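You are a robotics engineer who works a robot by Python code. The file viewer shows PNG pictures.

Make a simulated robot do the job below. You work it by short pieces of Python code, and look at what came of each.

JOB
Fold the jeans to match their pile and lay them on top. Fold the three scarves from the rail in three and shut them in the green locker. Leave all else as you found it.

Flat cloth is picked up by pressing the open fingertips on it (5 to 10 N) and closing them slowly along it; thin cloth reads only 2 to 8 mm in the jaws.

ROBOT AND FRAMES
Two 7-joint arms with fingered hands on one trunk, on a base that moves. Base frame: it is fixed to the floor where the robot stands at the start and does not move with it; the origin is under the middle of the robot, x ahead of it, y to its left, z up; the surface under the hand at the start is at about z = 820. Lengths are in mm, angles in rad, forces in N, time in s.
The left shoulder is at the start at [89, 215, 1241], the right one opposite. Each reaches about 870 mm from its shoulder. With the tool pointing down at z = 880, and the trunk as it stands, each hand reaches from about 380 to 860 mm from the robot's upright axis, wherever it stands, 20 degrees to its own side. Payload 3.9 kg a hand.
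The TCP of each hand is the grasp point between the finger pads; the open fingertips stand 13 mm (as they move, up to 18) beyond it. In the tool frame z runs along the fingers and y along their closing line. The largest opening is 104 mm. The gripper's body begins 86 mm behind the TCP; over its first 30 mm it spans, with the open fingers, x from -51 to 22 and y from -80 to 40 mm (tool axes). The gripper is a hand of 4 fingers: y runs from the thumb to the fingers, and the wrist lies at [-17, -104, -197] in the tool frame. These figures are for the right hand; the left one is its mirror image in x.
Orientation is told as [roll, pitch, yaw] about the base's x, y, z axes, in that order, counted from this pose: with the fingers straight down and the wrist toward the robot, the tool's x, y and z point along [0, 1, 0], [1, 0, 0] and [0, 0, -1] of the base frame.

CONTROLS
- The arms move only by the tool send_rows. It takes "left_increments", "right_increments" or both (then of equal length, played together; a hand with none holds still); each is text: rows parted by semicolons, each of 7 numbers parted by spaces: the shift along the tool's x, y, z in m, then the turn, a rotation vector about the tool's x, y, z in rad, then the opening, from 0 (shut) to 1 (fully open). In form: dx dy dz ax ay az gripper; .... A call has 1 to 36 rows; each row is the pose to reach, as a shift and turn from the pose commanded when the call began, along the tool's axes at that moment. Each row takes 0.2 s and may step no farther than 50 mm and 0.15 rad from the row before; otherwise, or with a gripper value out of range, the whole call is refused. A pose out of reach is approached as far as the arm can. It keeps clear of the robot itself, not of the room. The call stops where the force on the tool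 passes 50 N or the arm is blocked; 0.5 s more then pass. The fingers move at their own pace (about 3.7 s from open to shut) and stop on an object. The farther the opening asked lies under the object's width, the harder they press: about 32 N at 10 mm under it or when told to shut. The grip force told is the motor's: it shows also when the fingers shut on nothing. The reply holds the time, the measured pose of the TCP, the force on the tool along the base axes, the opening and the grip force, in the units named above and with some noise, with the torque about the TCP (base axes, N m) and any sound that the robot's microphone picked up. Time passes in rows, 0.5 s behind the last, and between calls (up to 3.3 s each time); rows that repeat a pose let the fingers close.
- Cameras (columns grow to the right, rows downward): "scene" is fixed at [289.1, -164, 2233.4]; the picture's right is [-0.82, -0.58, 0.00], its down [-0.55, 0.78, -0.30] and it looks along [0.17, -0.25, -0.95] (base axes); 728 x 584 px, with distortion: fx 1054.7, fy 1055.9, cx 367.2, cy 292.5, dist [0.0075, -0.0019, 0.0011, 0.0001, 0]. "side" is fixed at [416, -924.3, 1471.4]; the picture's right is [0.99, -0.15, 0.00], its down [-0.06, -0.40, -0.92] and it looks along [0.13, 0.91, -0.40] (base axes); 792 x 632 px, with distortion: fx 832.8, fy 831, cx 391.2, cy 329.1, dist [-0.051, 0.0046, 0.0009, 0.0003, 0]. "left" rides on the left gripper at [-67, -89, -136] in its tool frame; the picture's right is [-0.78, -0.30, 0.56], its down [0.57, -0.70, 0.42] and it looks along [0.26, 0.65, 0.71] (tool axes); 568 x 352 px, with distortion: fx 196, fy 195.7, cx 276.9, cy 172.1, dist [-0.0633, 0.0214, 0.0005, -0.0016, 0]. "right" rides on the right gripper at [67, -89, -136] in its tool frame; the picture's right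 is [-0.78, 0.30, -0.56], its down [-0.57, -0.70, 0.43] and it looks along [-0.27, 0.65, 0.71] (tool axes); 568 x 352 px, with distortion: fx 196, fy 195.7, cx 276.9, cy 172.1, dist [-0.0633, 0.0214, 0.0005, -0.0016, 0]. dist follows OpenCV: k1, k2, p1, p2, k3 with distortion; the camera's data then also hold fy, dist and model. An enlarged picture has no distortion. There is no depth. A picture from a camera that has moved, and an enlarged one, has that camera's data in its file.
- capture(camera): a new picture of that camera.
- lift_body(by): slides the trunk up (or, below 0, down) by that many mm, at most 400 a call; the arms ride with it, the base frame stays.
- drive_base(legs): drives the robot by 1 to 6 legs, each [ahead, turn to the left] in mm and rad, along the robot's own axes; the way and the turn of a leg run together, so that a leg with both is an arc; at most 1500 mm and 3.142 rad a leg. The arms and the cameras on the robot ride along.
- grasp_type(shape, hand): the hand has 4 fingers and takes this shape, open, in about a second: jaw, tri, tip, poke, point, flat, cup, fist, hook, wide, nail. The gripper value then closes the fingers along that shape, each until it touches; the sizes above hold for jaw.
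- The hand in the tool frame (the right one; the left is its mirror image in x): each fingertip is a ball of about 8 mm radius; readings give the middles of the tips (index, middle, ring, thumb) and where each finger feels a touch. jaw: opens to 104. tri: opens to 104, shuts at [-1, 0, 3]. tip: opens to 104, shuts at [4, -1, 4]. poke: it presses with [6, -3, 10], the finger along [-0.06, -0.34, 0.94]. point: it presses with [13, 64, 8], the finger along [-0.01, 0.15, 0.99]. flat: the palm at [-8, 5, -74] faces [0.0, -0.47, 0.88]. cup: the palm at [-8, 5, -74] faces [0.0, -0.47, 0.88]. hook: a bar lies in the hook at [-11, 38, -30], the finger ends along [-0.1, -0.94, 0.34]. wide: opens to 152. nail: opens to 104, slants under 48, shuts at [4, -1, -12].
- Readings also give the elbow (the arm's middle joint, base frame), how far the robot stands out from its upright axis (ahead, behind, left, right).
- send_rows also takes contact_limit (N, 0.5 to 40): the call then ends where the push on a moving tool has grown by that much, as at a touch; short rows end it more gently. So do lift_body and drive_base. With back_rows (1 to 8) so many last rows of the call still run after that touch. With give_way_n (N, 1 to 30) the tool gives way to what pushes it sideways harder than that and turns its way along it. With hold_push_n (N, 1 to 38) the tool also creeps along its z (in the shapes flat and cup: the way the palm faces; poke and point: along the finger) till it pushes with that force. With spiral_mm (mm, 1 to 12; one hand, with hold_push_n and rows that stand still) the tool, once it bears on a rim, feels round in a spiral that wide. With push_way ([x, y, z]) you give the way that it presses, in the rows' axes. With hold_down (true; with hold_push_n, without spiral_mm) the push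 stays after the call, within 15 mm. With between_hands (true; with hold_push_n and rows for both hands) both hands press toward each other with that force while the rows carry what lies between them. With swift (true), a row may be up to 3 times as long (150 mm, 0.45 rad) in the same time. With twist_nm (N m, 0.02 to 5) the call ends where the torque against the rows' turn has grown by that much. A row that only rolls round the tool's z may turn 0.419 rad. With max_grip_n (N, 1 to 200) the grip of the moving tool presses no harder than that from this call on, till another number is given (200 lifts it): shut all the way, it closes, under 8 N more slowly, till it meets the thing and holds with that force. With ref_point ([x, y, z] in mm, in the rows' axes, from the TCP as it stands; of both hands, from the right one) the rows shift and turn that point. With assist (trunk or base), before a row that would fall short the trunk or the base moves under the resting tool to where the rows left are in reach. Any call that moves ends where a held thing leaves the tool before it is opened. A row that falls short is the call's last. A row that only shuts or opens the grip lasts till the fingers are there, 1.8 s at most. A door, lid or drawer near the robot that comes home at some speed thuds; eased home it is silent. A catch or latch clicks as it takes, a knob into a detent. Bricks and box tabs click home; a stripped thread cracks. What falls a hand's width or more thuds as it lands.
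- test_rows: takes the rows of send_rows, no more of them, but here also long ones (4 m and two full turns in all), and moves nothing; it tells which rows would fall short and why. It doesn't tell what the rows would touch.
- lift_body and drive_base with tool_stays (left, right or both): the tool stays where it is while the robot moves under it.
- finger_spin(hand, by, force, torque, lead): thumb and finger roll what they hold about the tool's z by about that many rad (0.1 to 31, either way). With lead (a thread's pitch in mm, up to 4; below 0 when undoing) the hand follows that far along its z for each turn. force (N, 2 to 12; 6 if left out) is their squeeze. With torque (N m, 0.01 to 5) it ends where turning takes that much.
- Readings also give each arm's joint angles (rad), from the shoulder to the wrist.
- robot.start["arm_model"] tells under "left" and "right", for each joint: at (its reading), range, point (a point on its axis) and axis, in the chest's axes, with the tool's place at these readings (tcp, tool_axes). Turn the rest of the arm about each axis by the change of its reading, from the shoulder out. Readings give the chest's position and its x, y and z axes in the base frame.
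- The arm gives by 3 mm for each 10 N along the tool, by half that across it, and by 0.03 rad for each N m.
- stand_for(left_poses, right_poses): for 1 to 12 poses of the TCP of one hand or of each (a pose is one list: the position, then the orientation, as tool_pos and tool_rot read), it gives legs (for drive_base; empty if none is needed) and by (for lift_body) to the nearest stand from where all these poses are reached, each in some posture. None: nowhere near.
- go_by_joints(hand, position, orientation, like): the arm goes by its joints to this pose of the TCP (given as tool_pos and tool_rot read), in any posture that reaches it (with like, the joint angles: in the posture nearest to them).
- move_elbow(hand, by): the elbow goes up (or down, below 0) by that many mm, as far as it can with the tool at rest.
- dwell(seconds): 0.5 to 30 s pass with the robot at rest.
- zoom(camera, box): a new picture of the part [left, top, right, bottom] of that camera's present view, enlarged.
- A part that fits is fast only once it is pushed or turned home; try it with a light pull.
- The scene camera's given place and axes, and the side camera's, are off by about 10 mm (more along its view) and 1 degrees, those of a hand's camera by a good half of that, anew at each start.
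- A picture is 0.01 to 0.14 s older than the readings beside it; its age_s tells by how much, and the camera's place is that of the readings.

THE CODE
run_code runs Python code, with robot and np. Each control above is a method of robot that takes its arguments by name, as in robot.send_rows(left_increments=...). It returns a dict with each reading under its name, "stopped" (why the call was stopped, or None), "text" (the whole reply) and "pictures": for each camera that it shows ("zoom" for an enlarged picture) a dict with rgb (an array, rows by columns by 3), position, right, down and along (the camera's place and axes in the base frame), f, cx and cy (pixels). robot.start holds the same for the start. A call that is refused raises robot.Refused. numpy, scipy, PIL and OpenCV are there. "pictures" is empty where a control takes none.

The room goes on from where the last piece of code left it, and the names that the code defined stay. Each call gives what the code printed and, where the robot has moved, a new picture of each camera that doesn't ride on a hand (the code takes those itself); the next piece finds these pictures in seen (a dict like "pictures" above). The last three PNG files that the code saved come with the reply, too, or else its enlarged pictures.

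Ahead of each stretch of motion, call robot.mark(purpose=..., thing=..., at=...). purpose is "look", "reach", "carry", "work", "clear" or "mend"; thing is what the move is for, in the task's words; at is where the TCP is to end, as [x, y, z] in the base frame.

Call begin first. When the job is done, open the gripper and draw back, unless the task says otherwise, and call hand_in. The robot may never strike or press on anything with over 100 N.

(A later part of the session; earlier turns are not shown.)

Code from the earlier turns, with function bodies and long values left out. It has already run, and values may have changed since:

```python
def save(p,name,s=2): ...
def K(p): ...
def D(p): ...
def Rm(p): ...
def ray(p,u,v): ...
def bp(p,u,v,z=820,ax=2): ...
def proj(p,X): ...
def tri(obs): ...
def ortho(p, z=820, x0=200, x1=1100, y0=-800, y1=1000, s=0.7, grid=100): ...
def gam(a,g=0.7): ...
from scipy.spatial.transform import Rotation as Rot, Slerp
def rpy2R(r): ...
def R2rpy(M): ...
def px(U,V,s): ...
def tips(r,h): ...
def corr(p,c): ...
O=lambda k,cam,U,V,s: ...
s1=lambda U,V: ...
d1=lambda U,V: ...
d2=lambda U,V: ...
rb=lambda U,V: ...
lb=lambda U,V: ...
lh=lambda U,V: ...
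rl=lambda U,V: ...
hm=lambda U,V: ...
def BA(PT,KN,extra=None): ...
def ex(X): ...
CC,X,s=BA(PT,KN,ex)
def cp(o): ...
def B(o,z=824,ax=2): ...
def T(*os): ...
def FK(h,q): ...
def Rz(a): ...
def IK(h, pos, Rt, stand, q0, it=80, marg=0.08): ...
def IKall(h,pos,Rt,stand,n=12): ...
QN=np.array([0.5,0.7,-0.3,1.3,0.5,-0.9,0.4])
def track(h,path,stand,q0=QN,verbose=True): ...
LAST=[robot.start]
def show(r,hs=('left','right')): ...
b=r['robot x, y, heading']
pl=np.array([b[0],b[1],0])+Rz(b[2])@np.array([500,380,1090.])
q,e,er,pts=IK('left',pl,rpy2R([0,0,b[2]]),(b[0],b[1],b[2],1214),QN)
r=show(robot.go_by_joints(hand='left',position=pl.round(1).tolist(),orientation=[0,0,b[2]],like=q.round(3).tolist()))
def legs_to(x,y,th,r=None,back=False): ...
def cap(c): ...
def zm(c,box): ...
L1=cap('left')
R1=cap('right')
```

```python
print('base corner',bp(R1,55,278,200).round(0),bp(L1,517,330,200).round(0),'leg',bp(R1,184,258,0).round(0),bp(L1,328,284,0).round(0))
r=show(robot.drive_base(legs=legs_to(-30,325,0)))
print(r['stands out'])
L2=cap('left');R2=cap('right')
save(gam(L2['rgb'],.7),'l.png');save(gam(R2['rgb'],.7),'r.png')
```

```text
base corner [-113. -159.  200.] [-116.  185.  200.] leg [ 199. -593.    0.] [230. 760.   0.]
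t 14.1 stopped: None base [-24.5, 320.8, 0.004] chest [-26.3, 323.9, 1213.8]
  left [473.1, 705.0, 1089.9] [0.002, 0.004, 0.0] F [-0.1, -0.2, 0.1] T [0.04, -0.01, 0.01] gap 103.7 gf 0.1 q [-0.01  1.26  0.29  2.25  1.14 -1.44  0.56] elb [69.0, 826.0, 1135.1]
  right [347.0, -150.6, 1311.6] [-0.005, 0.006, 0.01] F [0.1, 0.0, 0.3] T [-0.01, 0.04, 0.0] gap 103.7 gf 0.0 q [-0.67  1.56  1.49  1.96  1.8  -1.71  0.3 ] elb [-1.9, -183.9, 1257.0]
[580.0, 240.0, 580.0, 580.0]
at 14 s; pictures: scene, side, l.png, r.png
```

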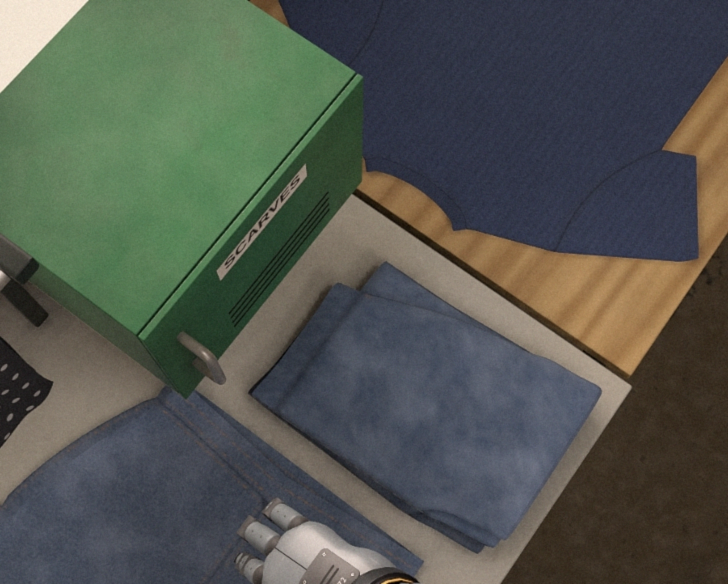

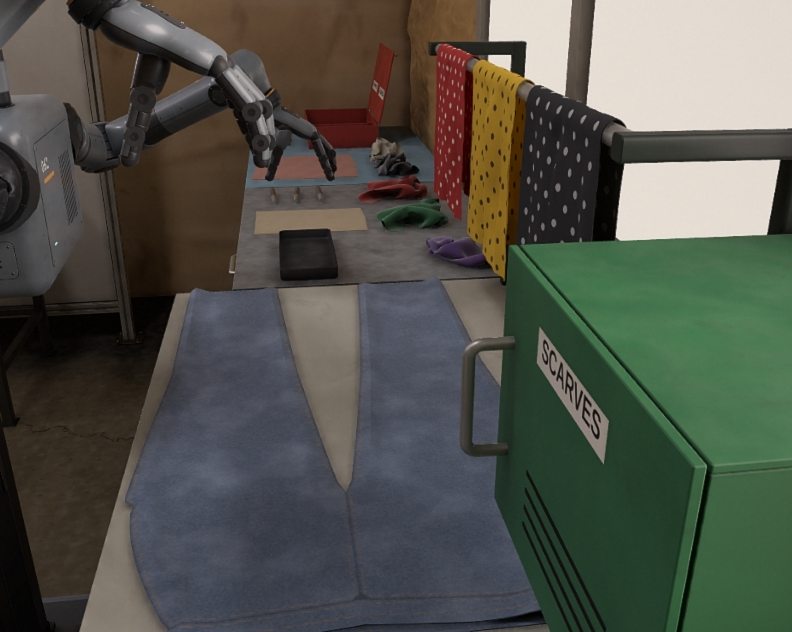

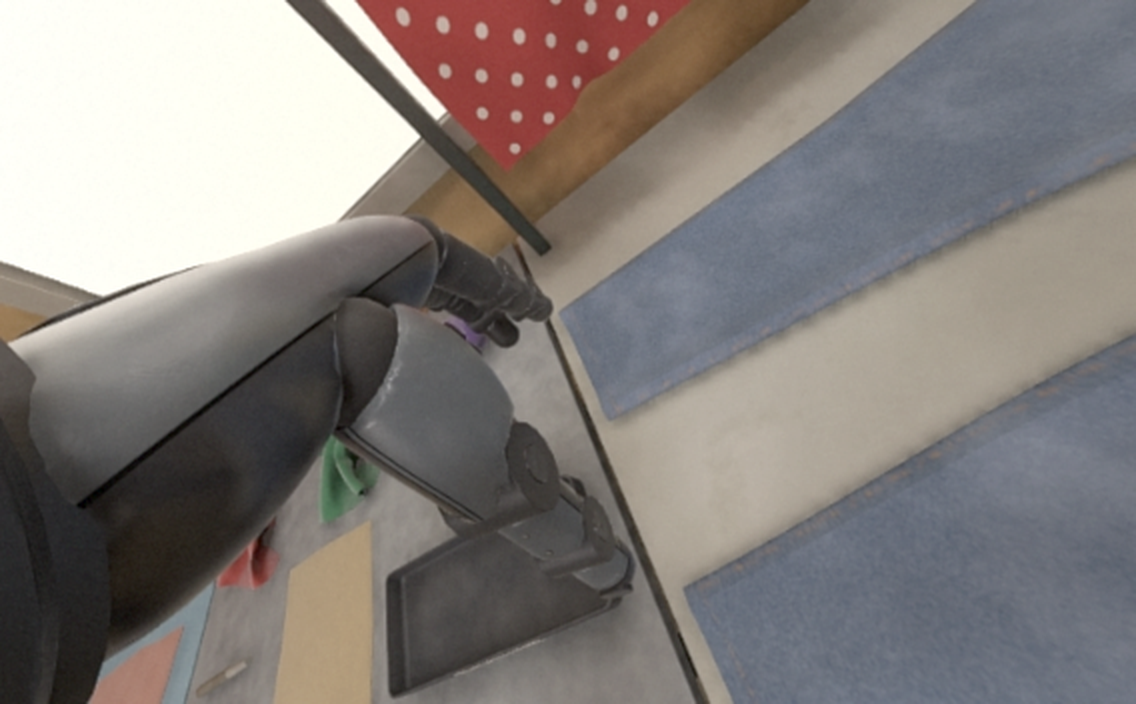

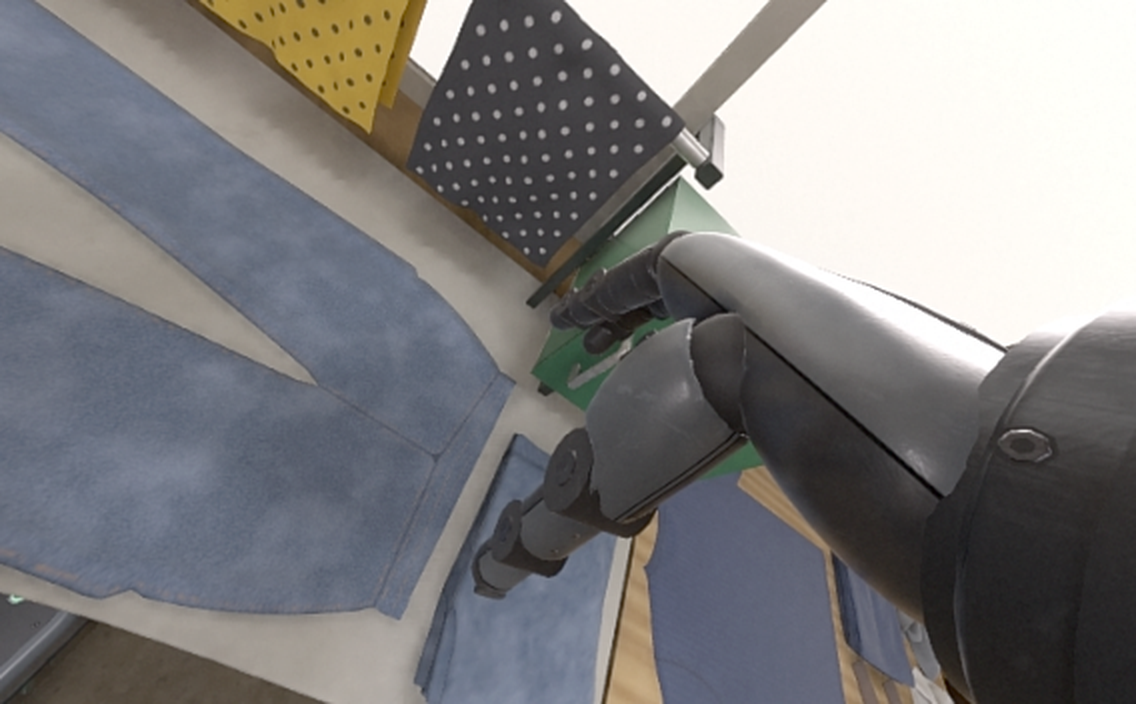

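```python
def b2(p,U,V,z=824,s=2): return bp(p,*px(U,V,s),z).round(0)
print('far outer hem',b2(L2,560,313),'far inner hem',b2(L2,610,420),'near inner hem',b2(L2,684,588),'edge',b2(L2,700,230),b2(L2,830,125),b2(L2,972,2))
print('tbl end',b2(L2,612,470,820),b2(L2,700,680,820),'post',b2(L2,545,252,820))
print('seam',b2(R2,437,456,827),'crotch',b2(R2,317,385,826),'farW',b2(R2,516,383),b2(R2,500,372),'edge',b2(R2,470,330),b2(R2,445,300),b2(R2,418,272),'nearW',b2(R2,400,618),b2(R2,374,608))
S2=cap('scene');D2=cap('side')
print('scene edge',[bp(S2,u,v,824).round(0) for u,v in [(158,397),(120,413),(80,437),(40,467),(5,503)]])
print(tri([(L2,*px(560,313,2)),(cp(hm(0,0)),*px(930,372,1.5))]),tri([(L2,*px(610,420,2)),(cp(hm(0,0)),*px(668,393,1.5))]),tri([(L2,*px(684,588,2)),(cp(hm(0,0)),*px(412,404,1.5))]))
print('red BL',tri([(L2,*px(510,170,2)),(L1,*px(316,225,2)),(cp(rl(0,0)),*px(236,587,1.5))]),'red BR',tri([(L1,*px(413,118,2)),(cp(rl(0,0)),*px(326,681,1.5))]))
print('yel BL',tri([(L1,*px(446,90,2)),(cp(rl(0,0)),*px(347,722,1.5))]),'yel BR',tri([(R2,*px(369,133,2)),(cp(rl(0,0)),*px(472,884,1.5))]))
save(ortho(L2,824,x0=300,x1=900,y0=300,y1=900,s=1.3),'o1.png',1)
save(ortho(R2,824,x0=150,x1=900,y0=-400,y1=500,s=1.1),'o2.png',1)
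```

```text
far outer hem [775. 766. 824.] far inner hem [591. 766. 824.] near inner hem [414. 769. 824.] edge [742. 553. 824.] [753. 368. 824.] [771. 196. 824.]
tbl end [541. 789. 820.] [352. 791. 820.] post [913. 745. 820.]
seam [ 485. -209.  827.] crotch [485.  -1. 826.] farW [ 690. -277.  824.] [ 690. -238.  824.] edge [ 732. -146.  824.] [757. -74. 824.] [774.  -1. 824.] nearW [ 275. -269.  824.] [ 274. -232.  824.]
scene edge [array([ 691., -236.,  824.]), array([ 719., -189.,  824.]), array([ 741., -133.,  824.]), array([759., -72., 824.]), array([765.,  -9., 824.])]
(array([766.7, 762.8, 832.7]), [0.2, 0.2]) (array([586.6, 764.1, 828.3]), [1.9, 1.9]) (array([412.9, 768. , 828.1]), [1.1, 1.1])
red BL (array([ 734.1,  679.5, 1054. ]), [2.6, 7.0, 4.6]) red BR (array([ 736.6,  443.4, 1060.7]), [1.4, 1.4])
yel BL (array([ 733.2,  380.8, 1056.7]), [0.3, 0.3]) yel BR (array([ 730.3,  137.4, 1059.5]), [0.3, 0.3])
at 14 s; pictures: o1.png, o2.png
```

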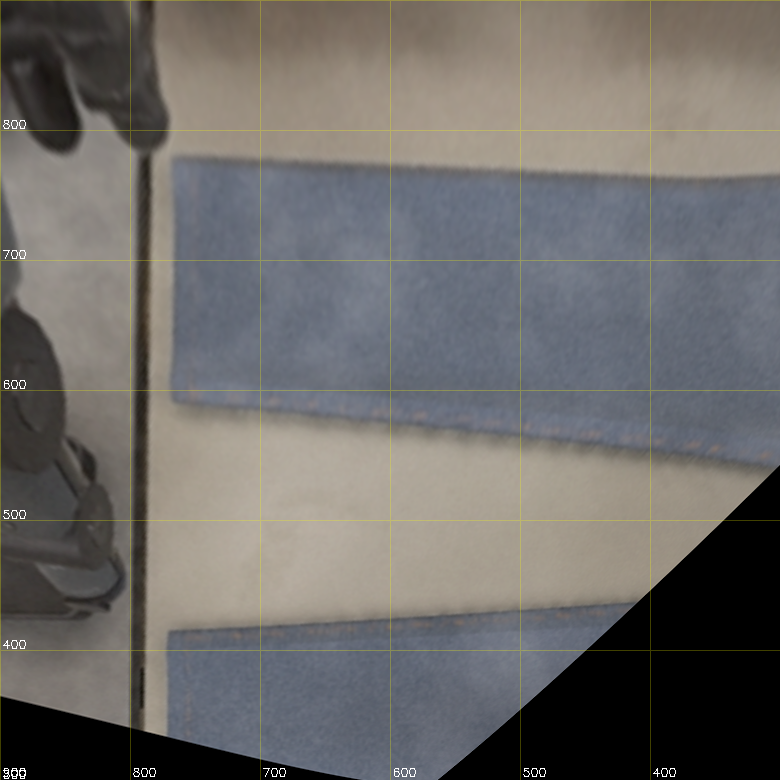

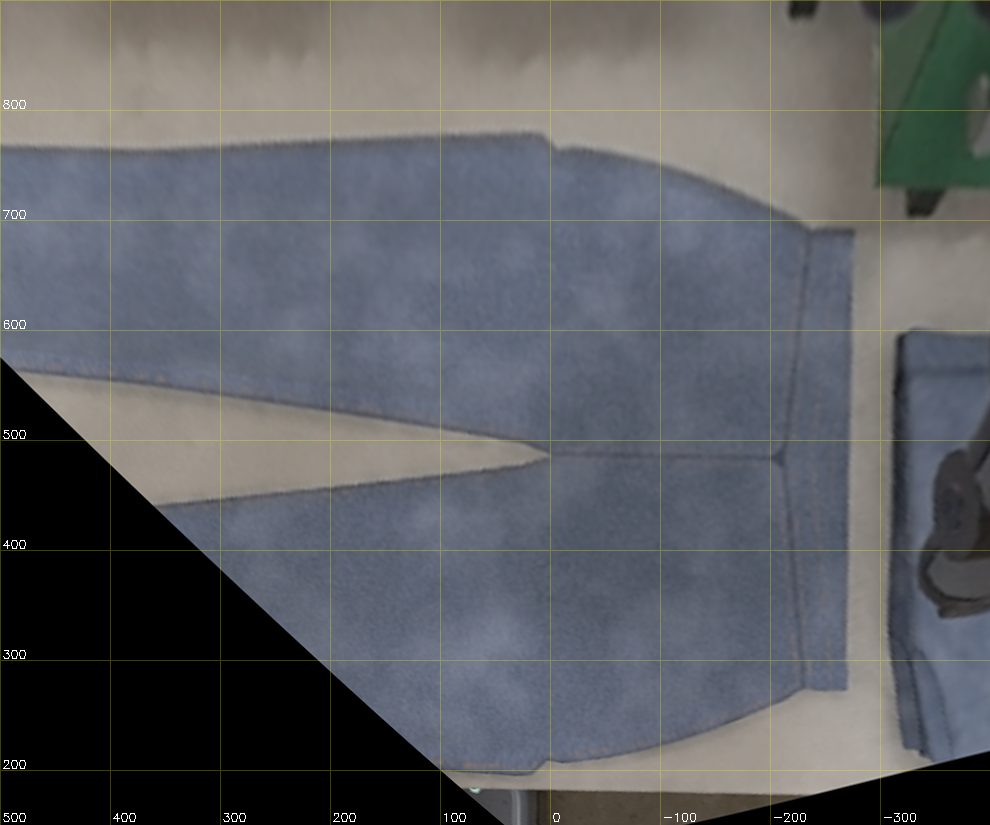

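```python
from scipy.interpolate import PchipInterpolator, CubicSpline
GR={'left':1.0,'right':1.0}
def toR(r): return np.array(r,float) if np.shape(r)==(3,3) else rpy2R(r)
def pose(h,r=None):
    r=r or LAST[0]; return np.array(r[h+'_tool_pos'],float),rpy2R(r[h+'_tool_rot'])
def plan(W,step=35,astep=0.12,ease=True,n=None,start=None,lin=False):
    # W: {hand:[(pos,rot|None,grip|None),...]} equal counts; returns {hand:[(p,R,g)]}
    K_={}
    for h,w in W.items():
        p0,R_=(start or {}).get(h) or pose(h);ps=[p0];Rs=[R_];gs=[GR[h]]
        for a in w:
            ps.append(ps[-1] if a[0] is None else np.array(a[0],float));Rs.append(Rs[-1] if len(a)<2 or a[1] is None else toR(a[1]));gs.append(gs[-1] if len(a)<3 or a[2] is None else a[2])
        K_[h]=(np.array(ps),Rs,gs)
    m=len(next(iter(K_.values()))[0])
    seg=[max(max(np.linalg.norm(k[0][i+1]-k[0][i])/step,Rot.from_matrix(k[1][i+1]@k[1][i].T).magnitude()/astep,0.3) for k in K_.values()) for i in range(m-1)]
    t=np.r_[0,np.cumsum(seg)];N=n or max(1,int(np.ceil(t[-1]+(1.5 if ease else 0))))
    while True:
        w=np.ones(N)
        if ease and N>=5: w[0]=.5;w[-1]=.35;w[-2]=.7
        ts=np.minimum(np.cumsum(w)/w.sum()*t[-1],t[-1]);out={};ok=True
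        for h,(ps,Rs,gs) in K_.items():
            P_=np.stack([np.interp(ts,t,ps[:,j]) for j in range(3)],1) if lin else PchipInterpolator(t,ps)(ts)
            Q=Slerp(t,Rot.from_matrix(np.array(Rs)))(ts).as_matrix()
            G=[gs[min(m-1,int(np.searchsorted(t,x-1e-9)))] for x in ts]
            out[h]=list(zip(P_,Q,G))
            pp=np.vstack([ps[:1],P_]);QQ=[Rs[0]]+list(Q)
            if np.linalg.norm(np.diff(pp,axis=0),axis=1).max()>48.5 or max(Rot.from_matrix(QQ[i+1]@QQ[i].T).magnitude() for i in range(N))>0.146: ok=False
        if ok: return out
        N+=1
def rows_txt(seq,p0,R_):
    return '; '.join(' '.join('%.5f'%v for v in np.r_[R_.T@(p-p0)/1000,Rot.from_matrix(R_.T@Q).as_rotvec(),g]) for p,Q,g in seq)
def test(pl):
    r=robot.test_rows(**{h+'_increments':rows_txt(s[:36],*pose(h)) for h,s in pl.items()});print('TEST',len(next(iter(pl.values()))),r['text']);return r
def run(pl,quiet=False,start=None,**kw):
    N=len(next(iter(pl.values())));st={h:(start or {}).get(h) or pose(h) for h in pl};i=0
    while i<N:
        j=min(N,i+36)
        r=robot.send_rows(**{h+'_increments':rows_txt(s[i:j],*st[h]) for h,s in pl.items()},**kw);LAST[0]=r
        for h,s in pl.items(): st[h]=s[j-1][:2];GR[h]=s[j-1][2]
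        i=j
        if r['stopped']:break
    if not quiet: show(r,tuple(pl))
    return r
def mv(left=None,right=None,step=35,astep=0.12,ease=True,n=None,lin=False,hold=0,**kw):
    pl=plan({h:w for h,w in (('left',left),('right',right)) if w},step,astep,ease,n,lin=lin)
    for h in pl: pl[h]+= [pl[h][-1]]*hold
    return run(pl,**kw)
robot.mark(purpose='reach',thing='jeans',at=[745,712,850])
r=show(robot.lift_body(by=-90))
pl=plan({'left':[([640,712,900],[0,0,0],.6),([743,712,852],[0,0,0],.6)],'right':[([560,-140,930],[0,0,-.3],.6),([697,-165,852],[0,0,-.38],.6)]},step=42)
test(pl)
```

```text
t 15.7 stopped: None base [-24.5, 320.8, 0.004] chest [-26.1, 324.3, 1124.8]
  left [473.5, 705.4, 1000.9] [0.002, 0.004, 0.0] F [-0.2, 0.1, 0.3] T [-0.01, -0.01, -0.01] gap 103.7 gf 0.0 q [-0.01  1.26  0.29  2.25  1.14 -1.44  0.56] elb [70.0, 825.8, 1045.9]
  right [347.3, -150.6, 1222.2] [-0.005, 0.004, 0.01] F [0.2, -0.2, 0.0] T [0.03, 0.04, 0.01] gap 103.7 gf 0.0 q [-0.66  1.56  1.49  1.96  1.8  -1.71  0.3 ] elb [-2.0, -184.0, 1167.3]
TEST 14 every row is in reach
left fingertips at the last pose, as now bent (base frame): [[802.0, 700.0, 848.0], [803.0, 723.0, 847.0], [803.0, 747.0, 851.0], [683.0, 712.0, 850.0]]
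right fingertips at the last pose, as now bent (base frame): [[756.0, -175.0, 848.0], [748.0, -197.0, 847.0], [740.0, -219.0, 851.0], [641.0, -142.0, 850.0]]
at 16 s; pictures: scene, side
```

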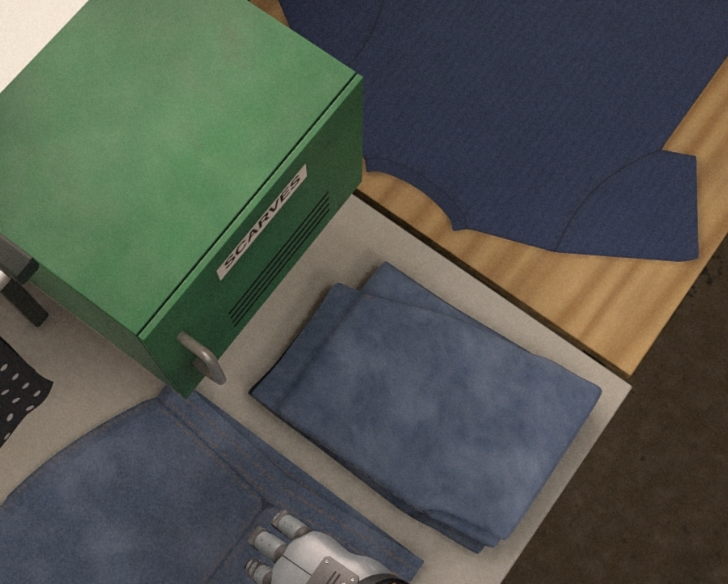

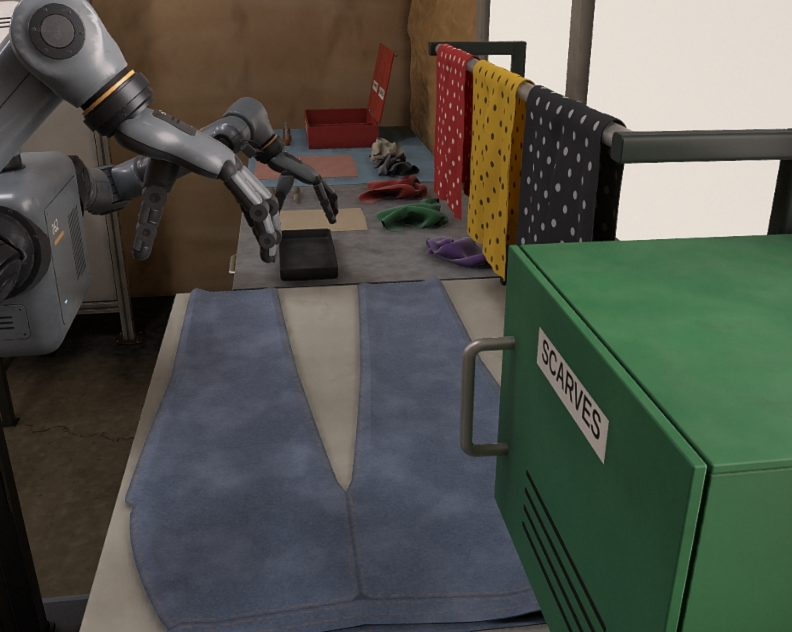

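```python
r=run(pl)
print(r['left_fingertips'],r['right_fingertips'])
def views(names=('left','right'),g=.7):
    out={}
    for c in names:
        out[c]=cap(c);save(gam(out[c]['rgb'],g),c+'.png')
    return out
V=views()
```

```text
t 20.0 stopped: None base [-24.5, 320.8, 0.004] chest [-26.4, 324.1, 1124.0]
  left [742.4, 711.9, 851.0] [0.0, 0.004, 0.002] F [0.1, 0.0, -0.2] T [0.02, -0.01, 0.01] gap 65.3 gf 0.0 q [ 0.94  0.75 -0.56  0.93  0.9  -1.01  0.18] elb [289.0, 693.1, 1033.1]
  right [696.5, -164.2, 851.6] [0.0, 0.0, -0.379] F [-0.2, 0.0, 0.3] T [-0.01, 0.01, -0.01] gap 62.4 gf 0.1 q [ 0.8   0.99 -0.64  1.11  0.84 -1.01  0.62] elb [244.1, -101.9, 1040.0]
  + left joints allow a turn about the tool's z of [0.349, -1.222]
  + right joints allow a turn about the tool's z of [1.047, -0.698]
[[-10.4, 39.6, 3.8], [11.5, 38.1, 4.1], [33.1, 40.0, -0.2], [-0.1, -39.7, 2.9]] [[9.0, 39.1, 3.7], [-10.5, 38.4, 3.8], [-33.1, 39.5, 0.0], [-0.2, -40.1, 2.9]]
at 20 s; pictures: scene, side, left.png, right.png
```

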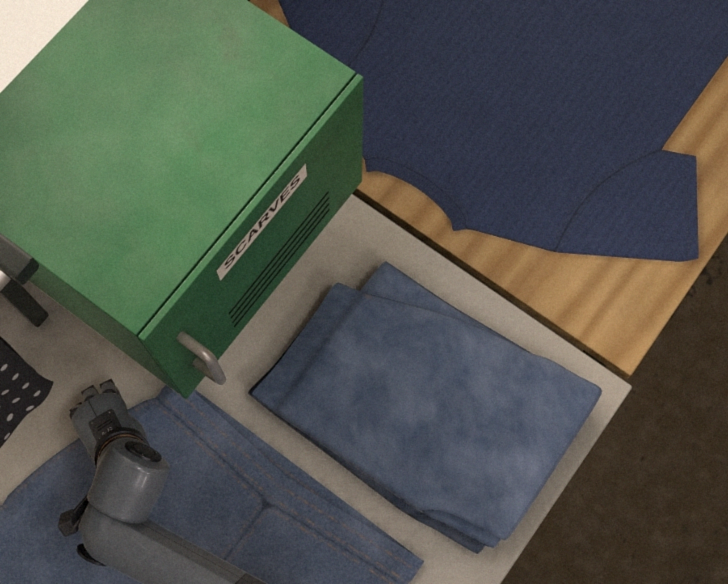

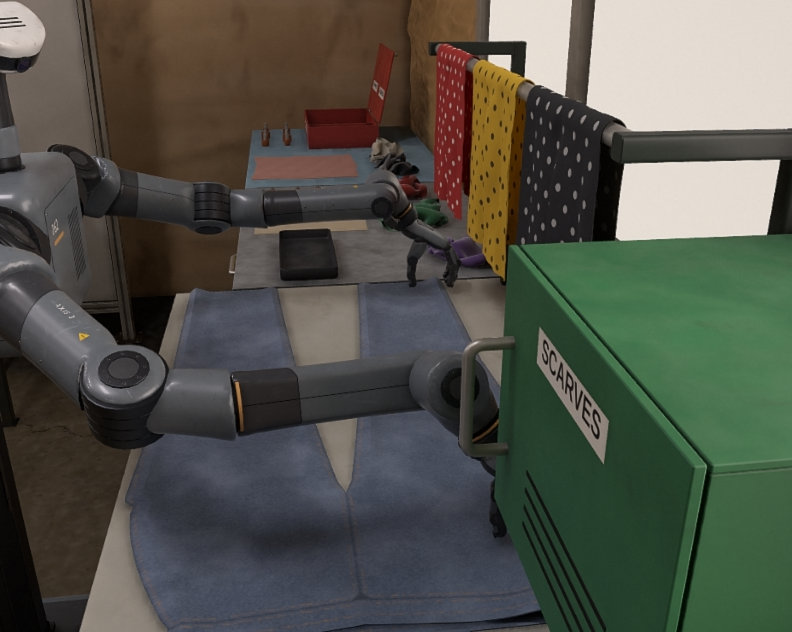

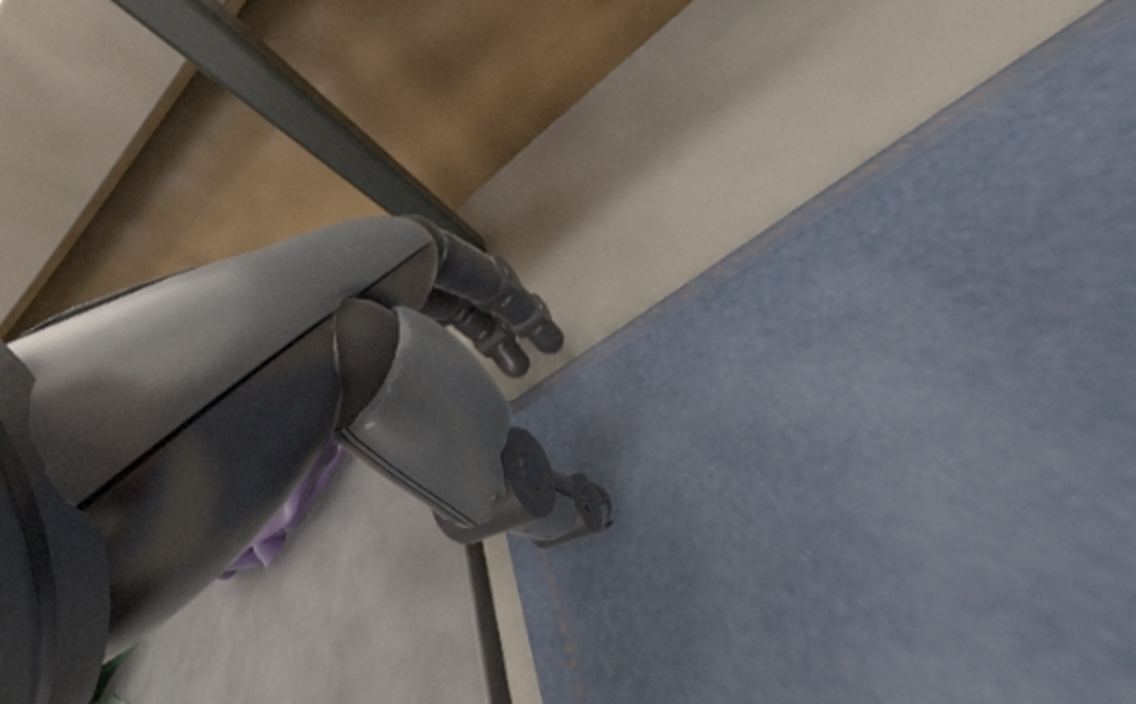

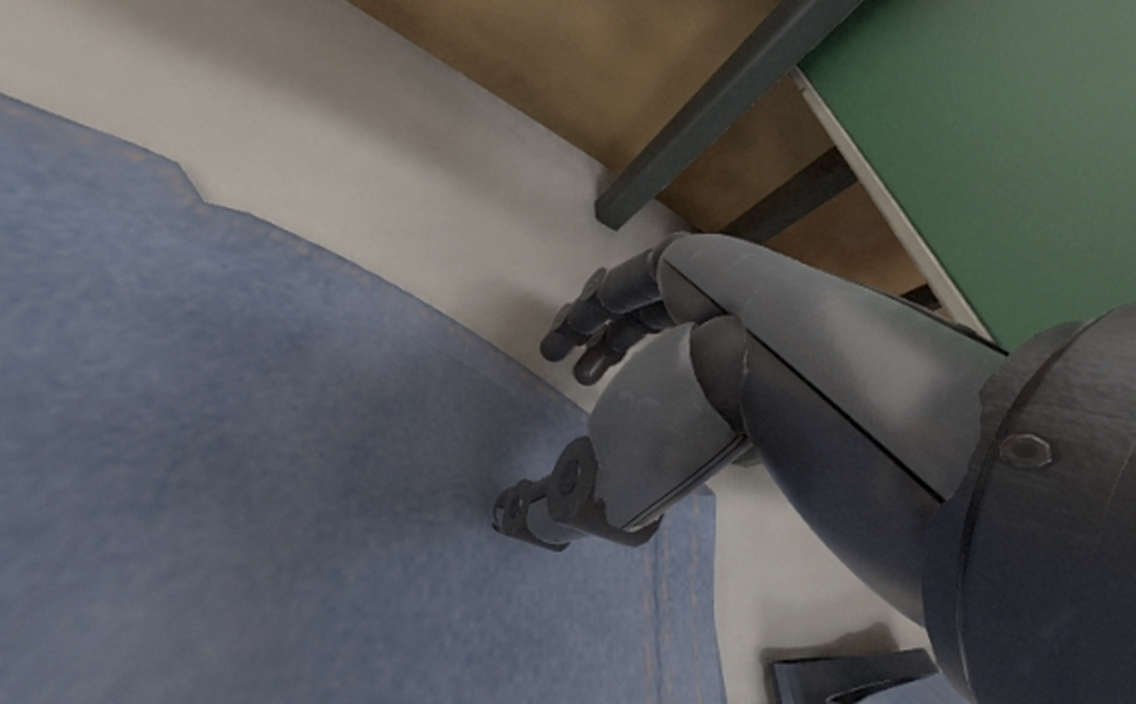

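```python
print([b2(V['left'],*uv,826) for uv in [(512,403),(580,357),(700,275)]],[b2(V['right'],*uv,826) for uv in [(588,412),(500,350),(712,488)]])
def raw(hs,rows,**kw):
    # rows: list of 7-number lists, same for all hands or dict
    a={h+'_increments':'; '.join(' '.join('%.5f'%v for v in x) for x in (rows[h] if isinstance(rows,dict) else rows)) for h in hs}
    r=robot.send_rows(**a,**kw)
    for h in hs: GR[h]=(rows[h] if isinstance(rows,dict) else rows)[-1][6]
    return show(r,hs)
robot.mark(purpose='reach',thing='jeans',at=[743,712,833])
r=raw(('left','right'),[[0,0,.004,0,0,0,.6],[0,0,.008,0,0,0,.6]]+[[0,0,.008,0,0,0,.6]]*5,hold_push_n=7)
print(r['text'])
```

```text
[array([776., 743., 826.]), array([775., 697., 826.]), array([774., 629., 826.])] [array([ 718., -206.,  826.]), array([ 741., -150.,  826.]), array([ 683., -307.,  826.])]
t 21.7 stopped: None base [-24.5, 320.8, 0.004] chest [-27.6, 324.1, 1124.1]
  left [743.0, 711.5, 838.0] [0.0, -0.002, 0.002] F [0.6, -0.8, 6.7] T [0.03, 0.13, 0.02] gap 61.7 gf 0.1 q [ 0.93  0.73 -0.57  0.9   0.9  -0.98  0.17] elb [290.1, 689.1, 1028.9]
  right [696.5, -163.5, 837.0] [0.004, 0.004, -0.38] F [1.1, 0.0, 6.7] T [0.12, 0.24, -0.01] gap 62.4 gf 0.0 q [ 0.79  0.96 -0.65  1.07  0.83 -0.99  0.61] elb [246.1, -98.0, 1033.8]
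  + left_mean force [0.49, -0.78, 5.61]
  + left_touch [None, [12.7, 38.4, 13.2], None, None]
  + right_mean force [1.01, 0.17, 5.07]
  + left joints allow a turn about the tool's z of [0.349, -1.047]
  + right joints allow a turn about the tool's z of [1.047, -0.698]
t: 21.7
left_tool_pos: [743.0, 711.5, 838.0]
left_tool_rot: [0.0, -0.002, 0.002]
left_ft_force: [0.6, -0.8, 6.7]
left_mean force: [0.49, -0.78, 5.61]
left_wrist_torque: [0.03, 0.13, 0.02]
left_finger_gap: 61.7
left_grasp_force: 0.1
left_shape: jaw
left_fingertips: [[-10.4, 39.6, 3.8], [11.5, 38.1, 4.1], [33.1, 40.0, -0.2], [-0.1, -39.7, 2.9]]
left_touch: [-, [12.7, 38.4, 13.2], -, -]
left_joint angles: [0.929, 0.731, -0.569, 0.897, 0.897, -0.976, 0.169]
left_elbow: [290.1, 689.1, 1028.9]
right_tool_pos: [696.5, -163.5, 837.0]
right_tool_rot: [0.004, 0.004, -0.38]
right_ft_force: [1.1, 0.0, 6.7]
right_mean force: [1.01, 0.17, 5.07]
right_wrist_torque: [0.12, 0.24, -0.01]
right_finger_gap: 62.4
right_grasp_force: 0.0
right_shape: jaw
right_fingertips: [[9.0, 39.1, 3.7], [-10.5, 38.4, 3.8], [-33.1, 39.5, 0.0], [-0.2, -40.1, 2.9]]
right_joint angles: [0.791, 0.963, -0.648, 1.072, 0.834, -0.986, 0.613]
right_elbow: [246.1, -98.0, 1033.8]
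left joints allow a turn about the tool's z of: [0.349, -1.047]
right joints allow a turn about the tool's z of: [1.047, -0.698]
trunk travel left (down, up): [-577.0, 363.0]
robot x, y, heading: [-24.5, 320.8, 0.004]
stands out: [840.0, 240.0, 440.0, 550.0]
chest position: [-27.6, 324.1, 1124.1]
chest axes: [[1.0, 0.0029, 0.0016], [-0.0029, 1.0, -0.0001], [-0.0016, 0.0001, 1.0]]
at 22 s; pictures: scene, side
```

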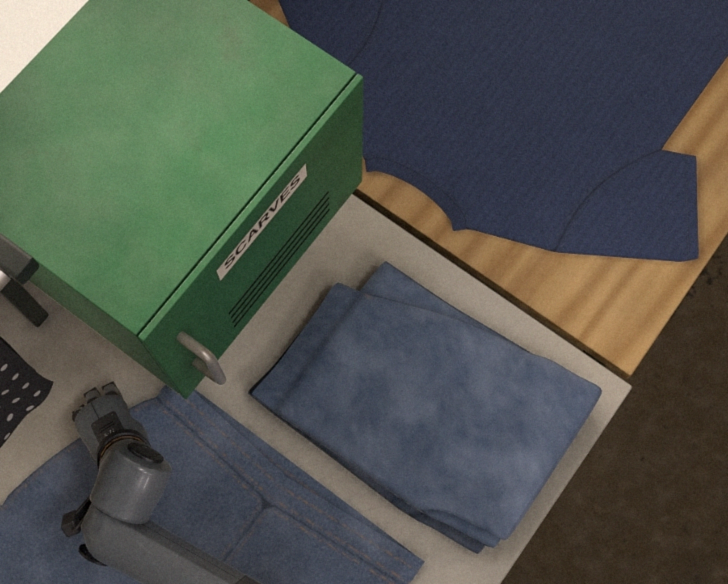

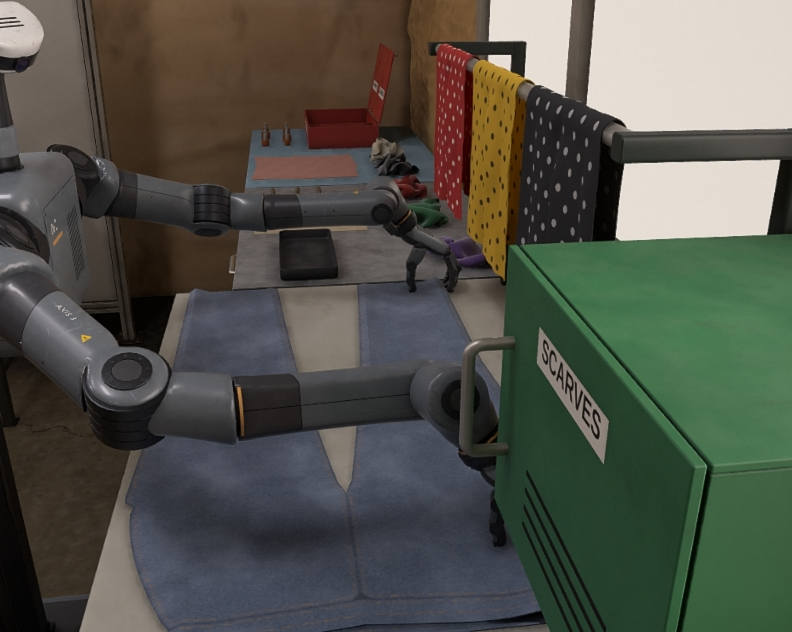

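```python
robot.mark(purpose='work',thing='jeans',at=[743,712,837])
r=raw(('left','right'),[[0,0,0,0,0,0,g] for g in list(np.linspace(.55,0,12))+[0,0,0]],hold_push_n=7)
print(r['left_fingertips'],r['right_fingertips'])
V=views()
```

```text
t 28.8 stopped: None base [-24.5, 320.8, 0.004] chest [-28.2, 324.3, 1124.2]
  left [742.8, 711.1, 837.8] [-0.003, -0.007, 0.002] F [0.7, -0.7, 7.8] T [-0.04, -0.03, 0.03] gap 4.8 gf 32.2 q [ 0.92  0.73 -0.56  0.9   0.9  -0.97  0.17] elb [288.9, 690.0, 1028.0]
  right [696.0, -164.2, 836.5] [0.003, -0.007, -0.379] F [-0.4, 1.2, 7.2] T [0.01, -0.02, 0.01] gap 8.2 gf 32.1 q [ 0.78  0.96 -0.64  1.08  0.82 -0.98  0.62] elb [244.0, -98.1, 1033.0]
  + left_mean force [0.18, -0.73, 6.71]
  + left_touch [[-12.1, 10.8, 14.0], None, None, None]
  + right_mean force [-0.57, 0.66, 6.86]
  + left joints allow a turn about the tool's z of [0.349, -1.047]
  + right joints allow a turn about the tool's z of [1.047, -0.698]
[[-8.5, 10.8, 4.5], [10.3, 8.9, 1.8], [29.8, 5.2, -0.3], [0.0, -2.8, -0.3]] [[8.4, 12.0, 3.4], [-11.6, 12.5, 3.8], [-30.0, 6.9, 1.5], [1.6, -3.8, 0.5]]
at 29 s; pictures: scene, side, left.png, right.png
```

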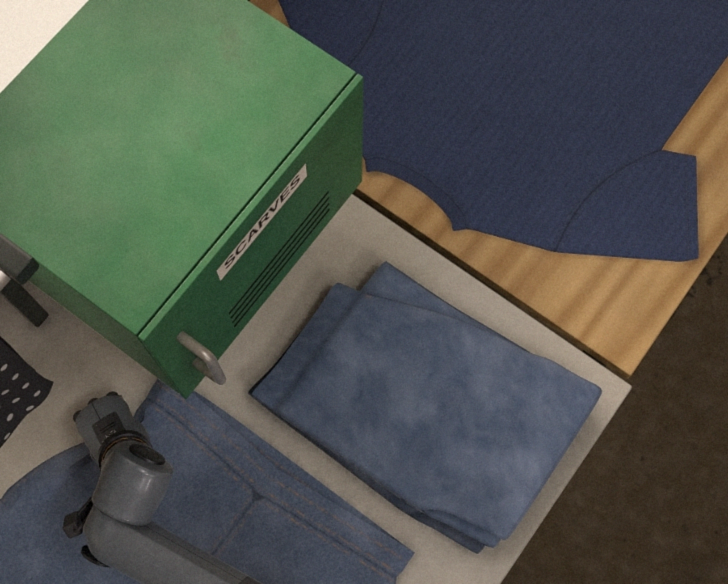

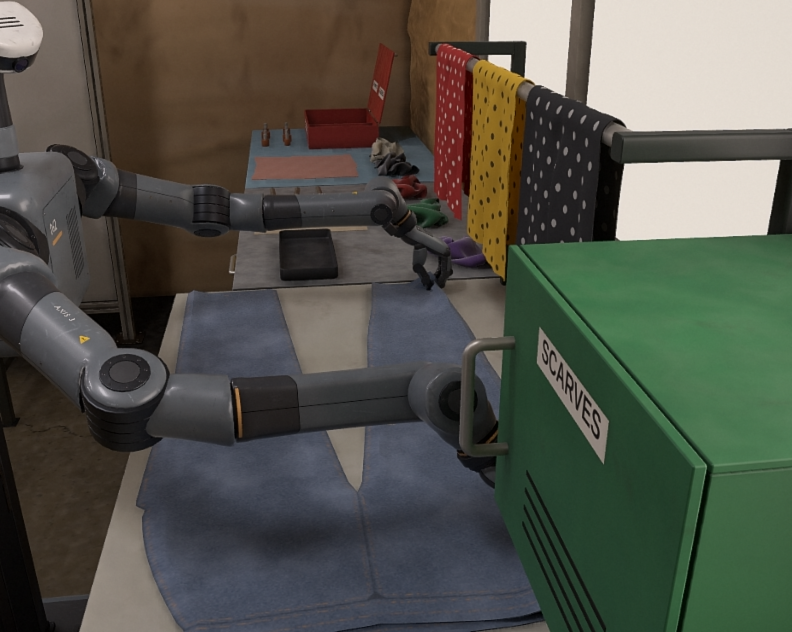

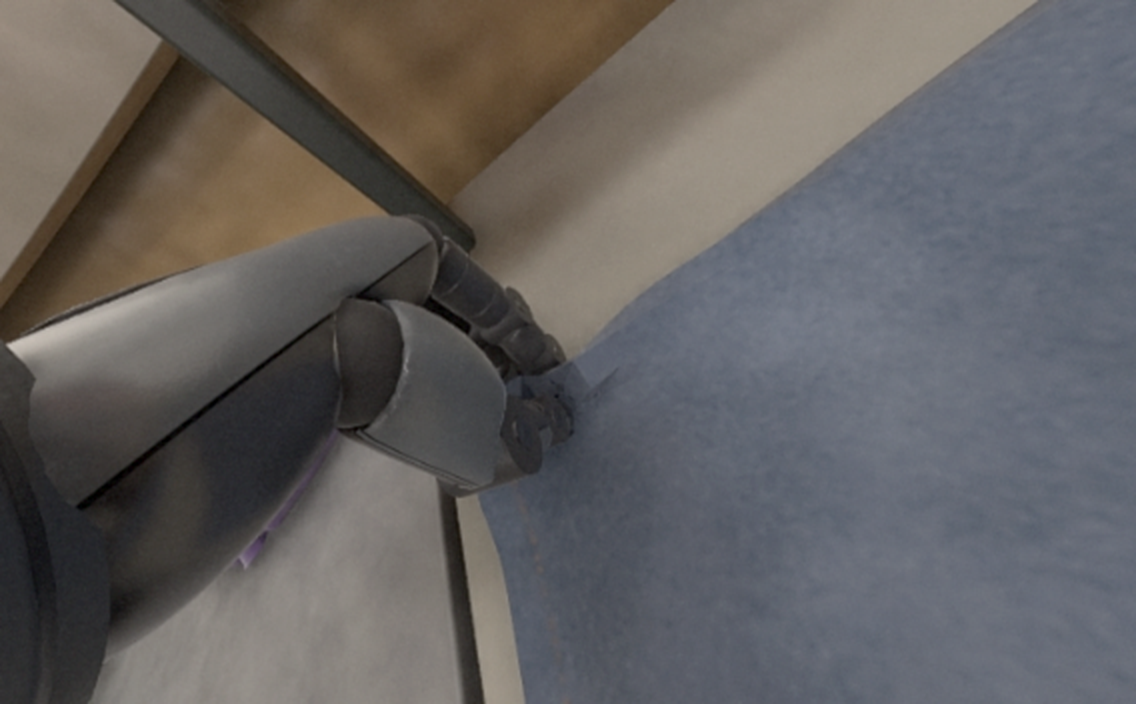

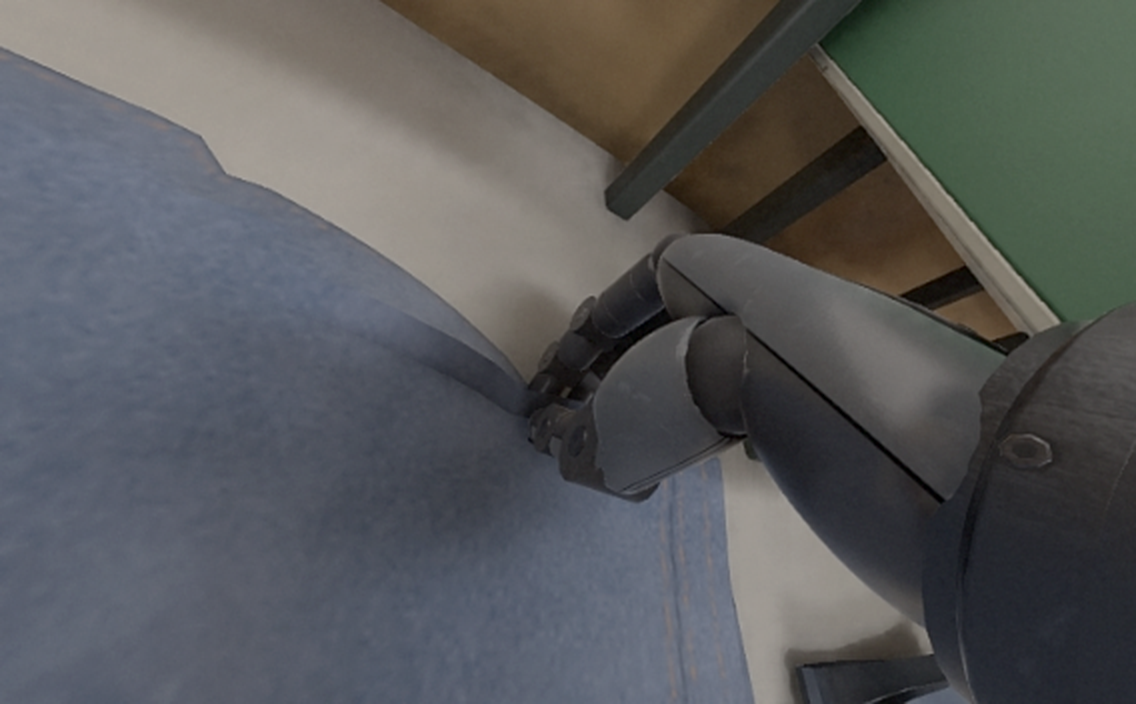

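```python
S2=cap('scene');D2=cap('side')
print('seam',bp(S2,257,497,828).round(),bp(D2,374,596,828).round(),'crotch',bp(D2,358,488,827).round(),'near hem',bp(D2,187,293,826).round(),bp(D2,276,290,826).round(),'far inner',bp(D2,371,284,826).round(),'nearW',bp(S2,415,553,824).round(),'hip',bp(D2,136,506,824).round())
robot.mark(purpose='work',thing='jeans',at=[590,713,1020])
r=mv(left=[([738,711,870],None,0),([690,712,965],None,0),([590,713,1020],[0,0,0],0)],right=[([692,-164,865],None,0),([655,-164,935],[0,0,-.3],0),([585,-164,975],[0,0,-.18],0)],step=25)
V=views()
```

```text
seam [ 500. -208.  828.] [ 497. -211.  828.] crotch [503.   1. 827.] near hem [219. 773. 826.] [408. 761. 826.] far inner [615. 765. 826.] nearW [ 290. -270.  824.] hip [211.   6. 824.]
t 31.7 stopped: None base [-24.5, 320.8, 0.004] chest [-25.7, 324.2, 1124.8]
  left [591.1, 711.6, 1013.7] [0.004, 0.002, 0.0] F [0.0, -3.3, -1.4] T [0.02, 0.0, 0.01] gap 1.7 gf 31.9 q [ 0.56  1.18 -0.17  1.83  1.06 -1.44  0.46] elb [179.0, 799.0, 1055.0]
  right [587.1, -162.3, 970.2] [-0.002, 0.003, -0.179] F [0.0, 2.8, -1.0] T [0.1, -0.01, 0.02] gap 1.9 gf 31.6 q [ 0.44  1.43 -0.29  1.7   1.18 -1.15  0.53] elb [135.9, -176.0, 1101.9]
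  + left joints allow a turn about the tool's z of [1.745, -2.618]
  + right joints allow a turn about the tool's z of [2.443, -1.571]
at 33 s; pictures: scene, side, left.png, right.png
```

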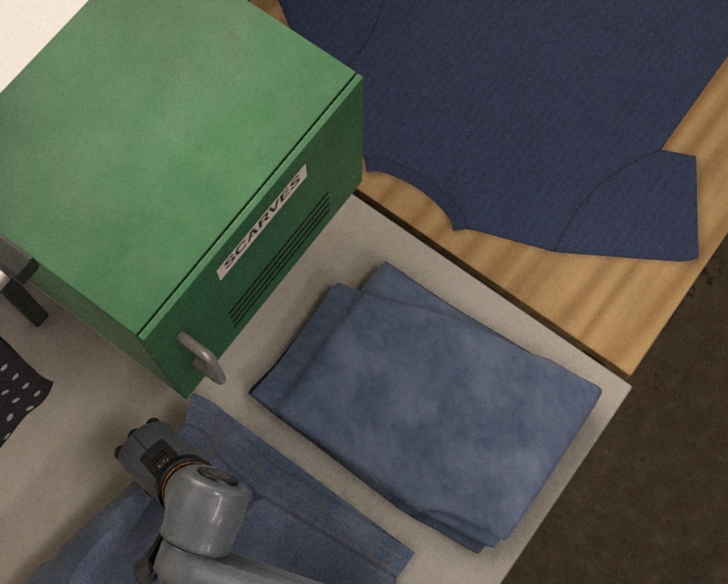

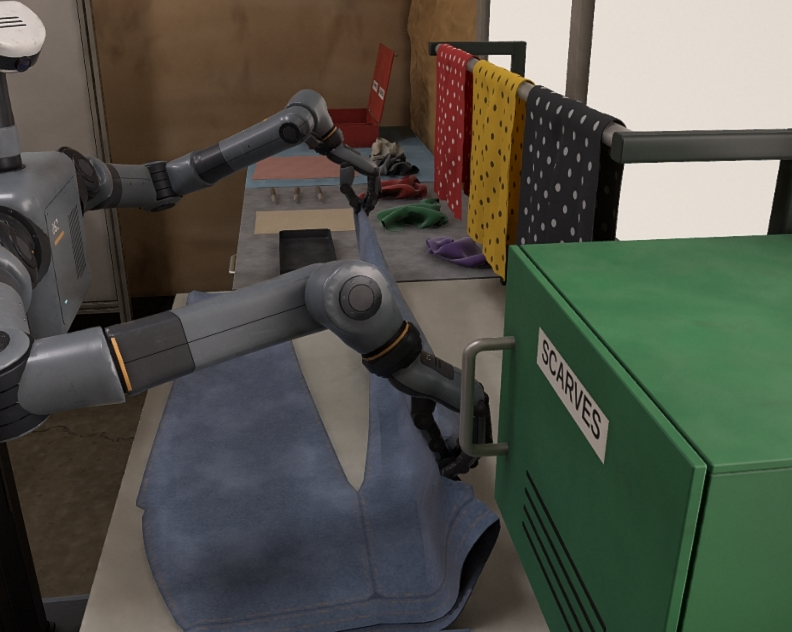

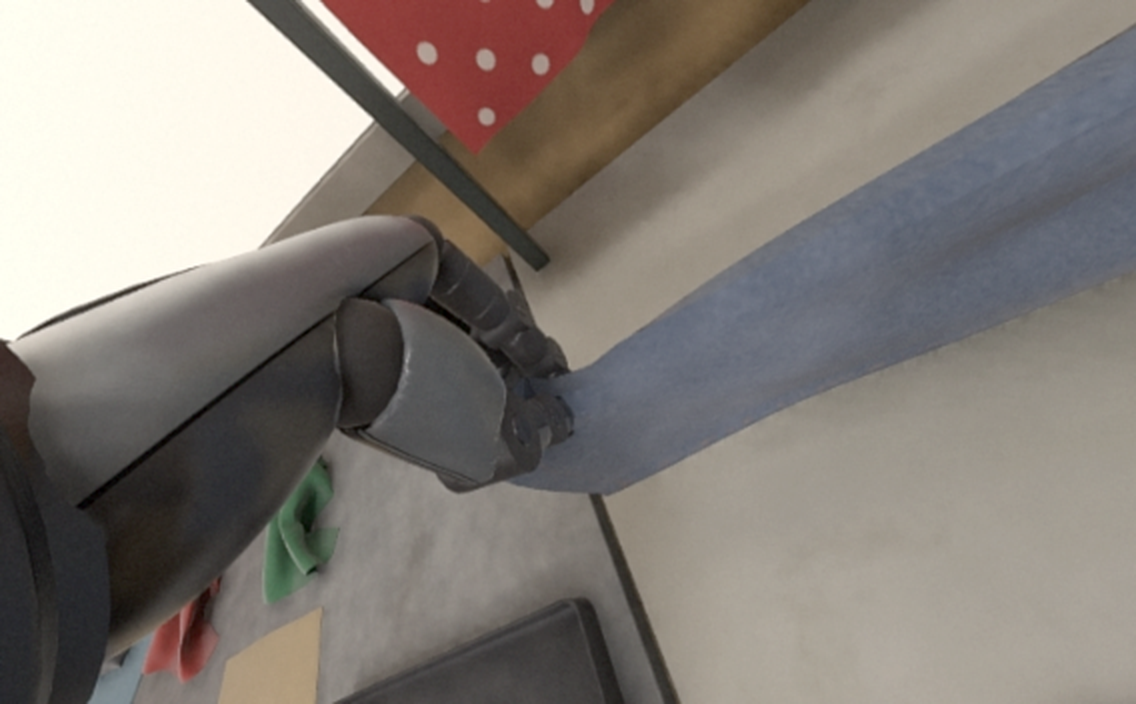

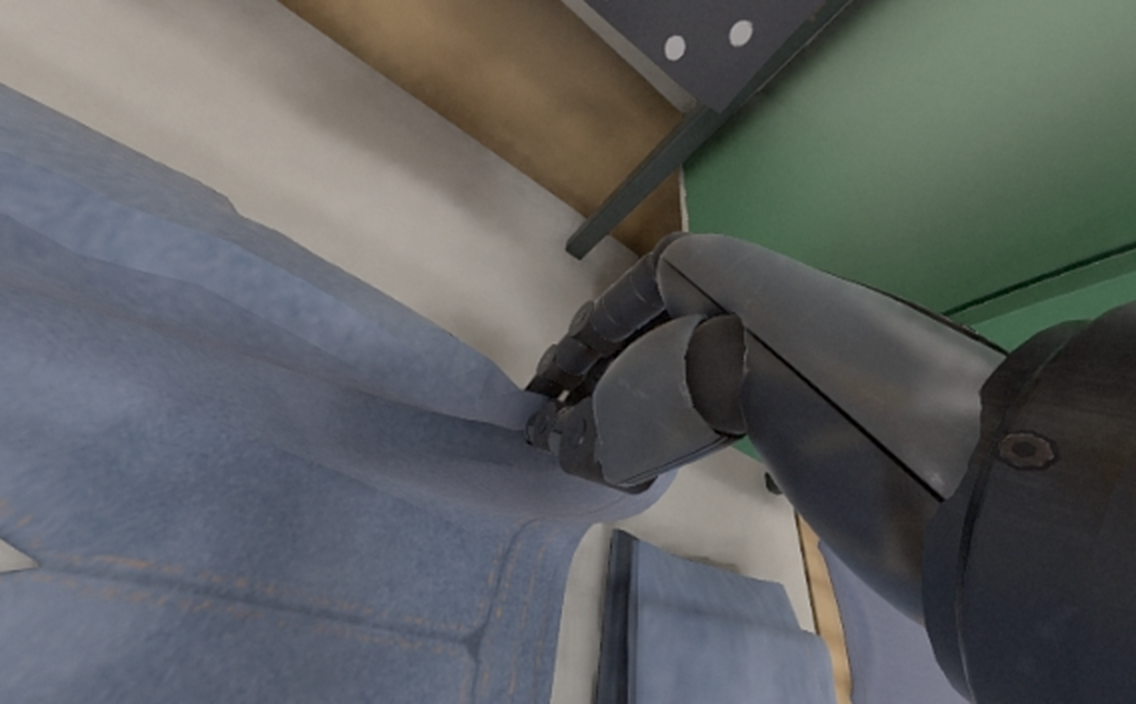

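```python
robot.mark(purpose='work',thing='jeans',at=[400,712,1014])
r=show(robot.drive_base(legs=[[-185,0]]))
V=views()
z=zm('side',[100,180,520,632]);save(gam(z['rgb']),'z.png',1.4)
```

```text
t 34.8 stopped: None base [-211.6, 322.0, 0.004] chest [-209.6, 323.3, 1124.9]
  left [407.2, 711.2, 1012.9] [0.003, 0.009, -0.002] F [0.1, -3.1, -1.4] T [-0.04, -0.01, -0.02] gap 1.2 gf 32.1 q [ 0.57  1.18 -0.18  1.82  1.06 -1.44  0.46] elb [-5.0, 797.9, 1055.8]
  right [403.4, -163.1, 969.1] [0.0, 0.011, -0.178] F [0.5, 3.2, -1.5] T [0.03, 0.02, -0.01] gap 1.0 gf 32.0 q [ 0.45  1.43 -0.29  1.69  1.18 -1.16  0.52] elb [-48.1, -175.9, 1101.1]
at 36 s; pictures: scene, side, left.png, right.png, z.png
```

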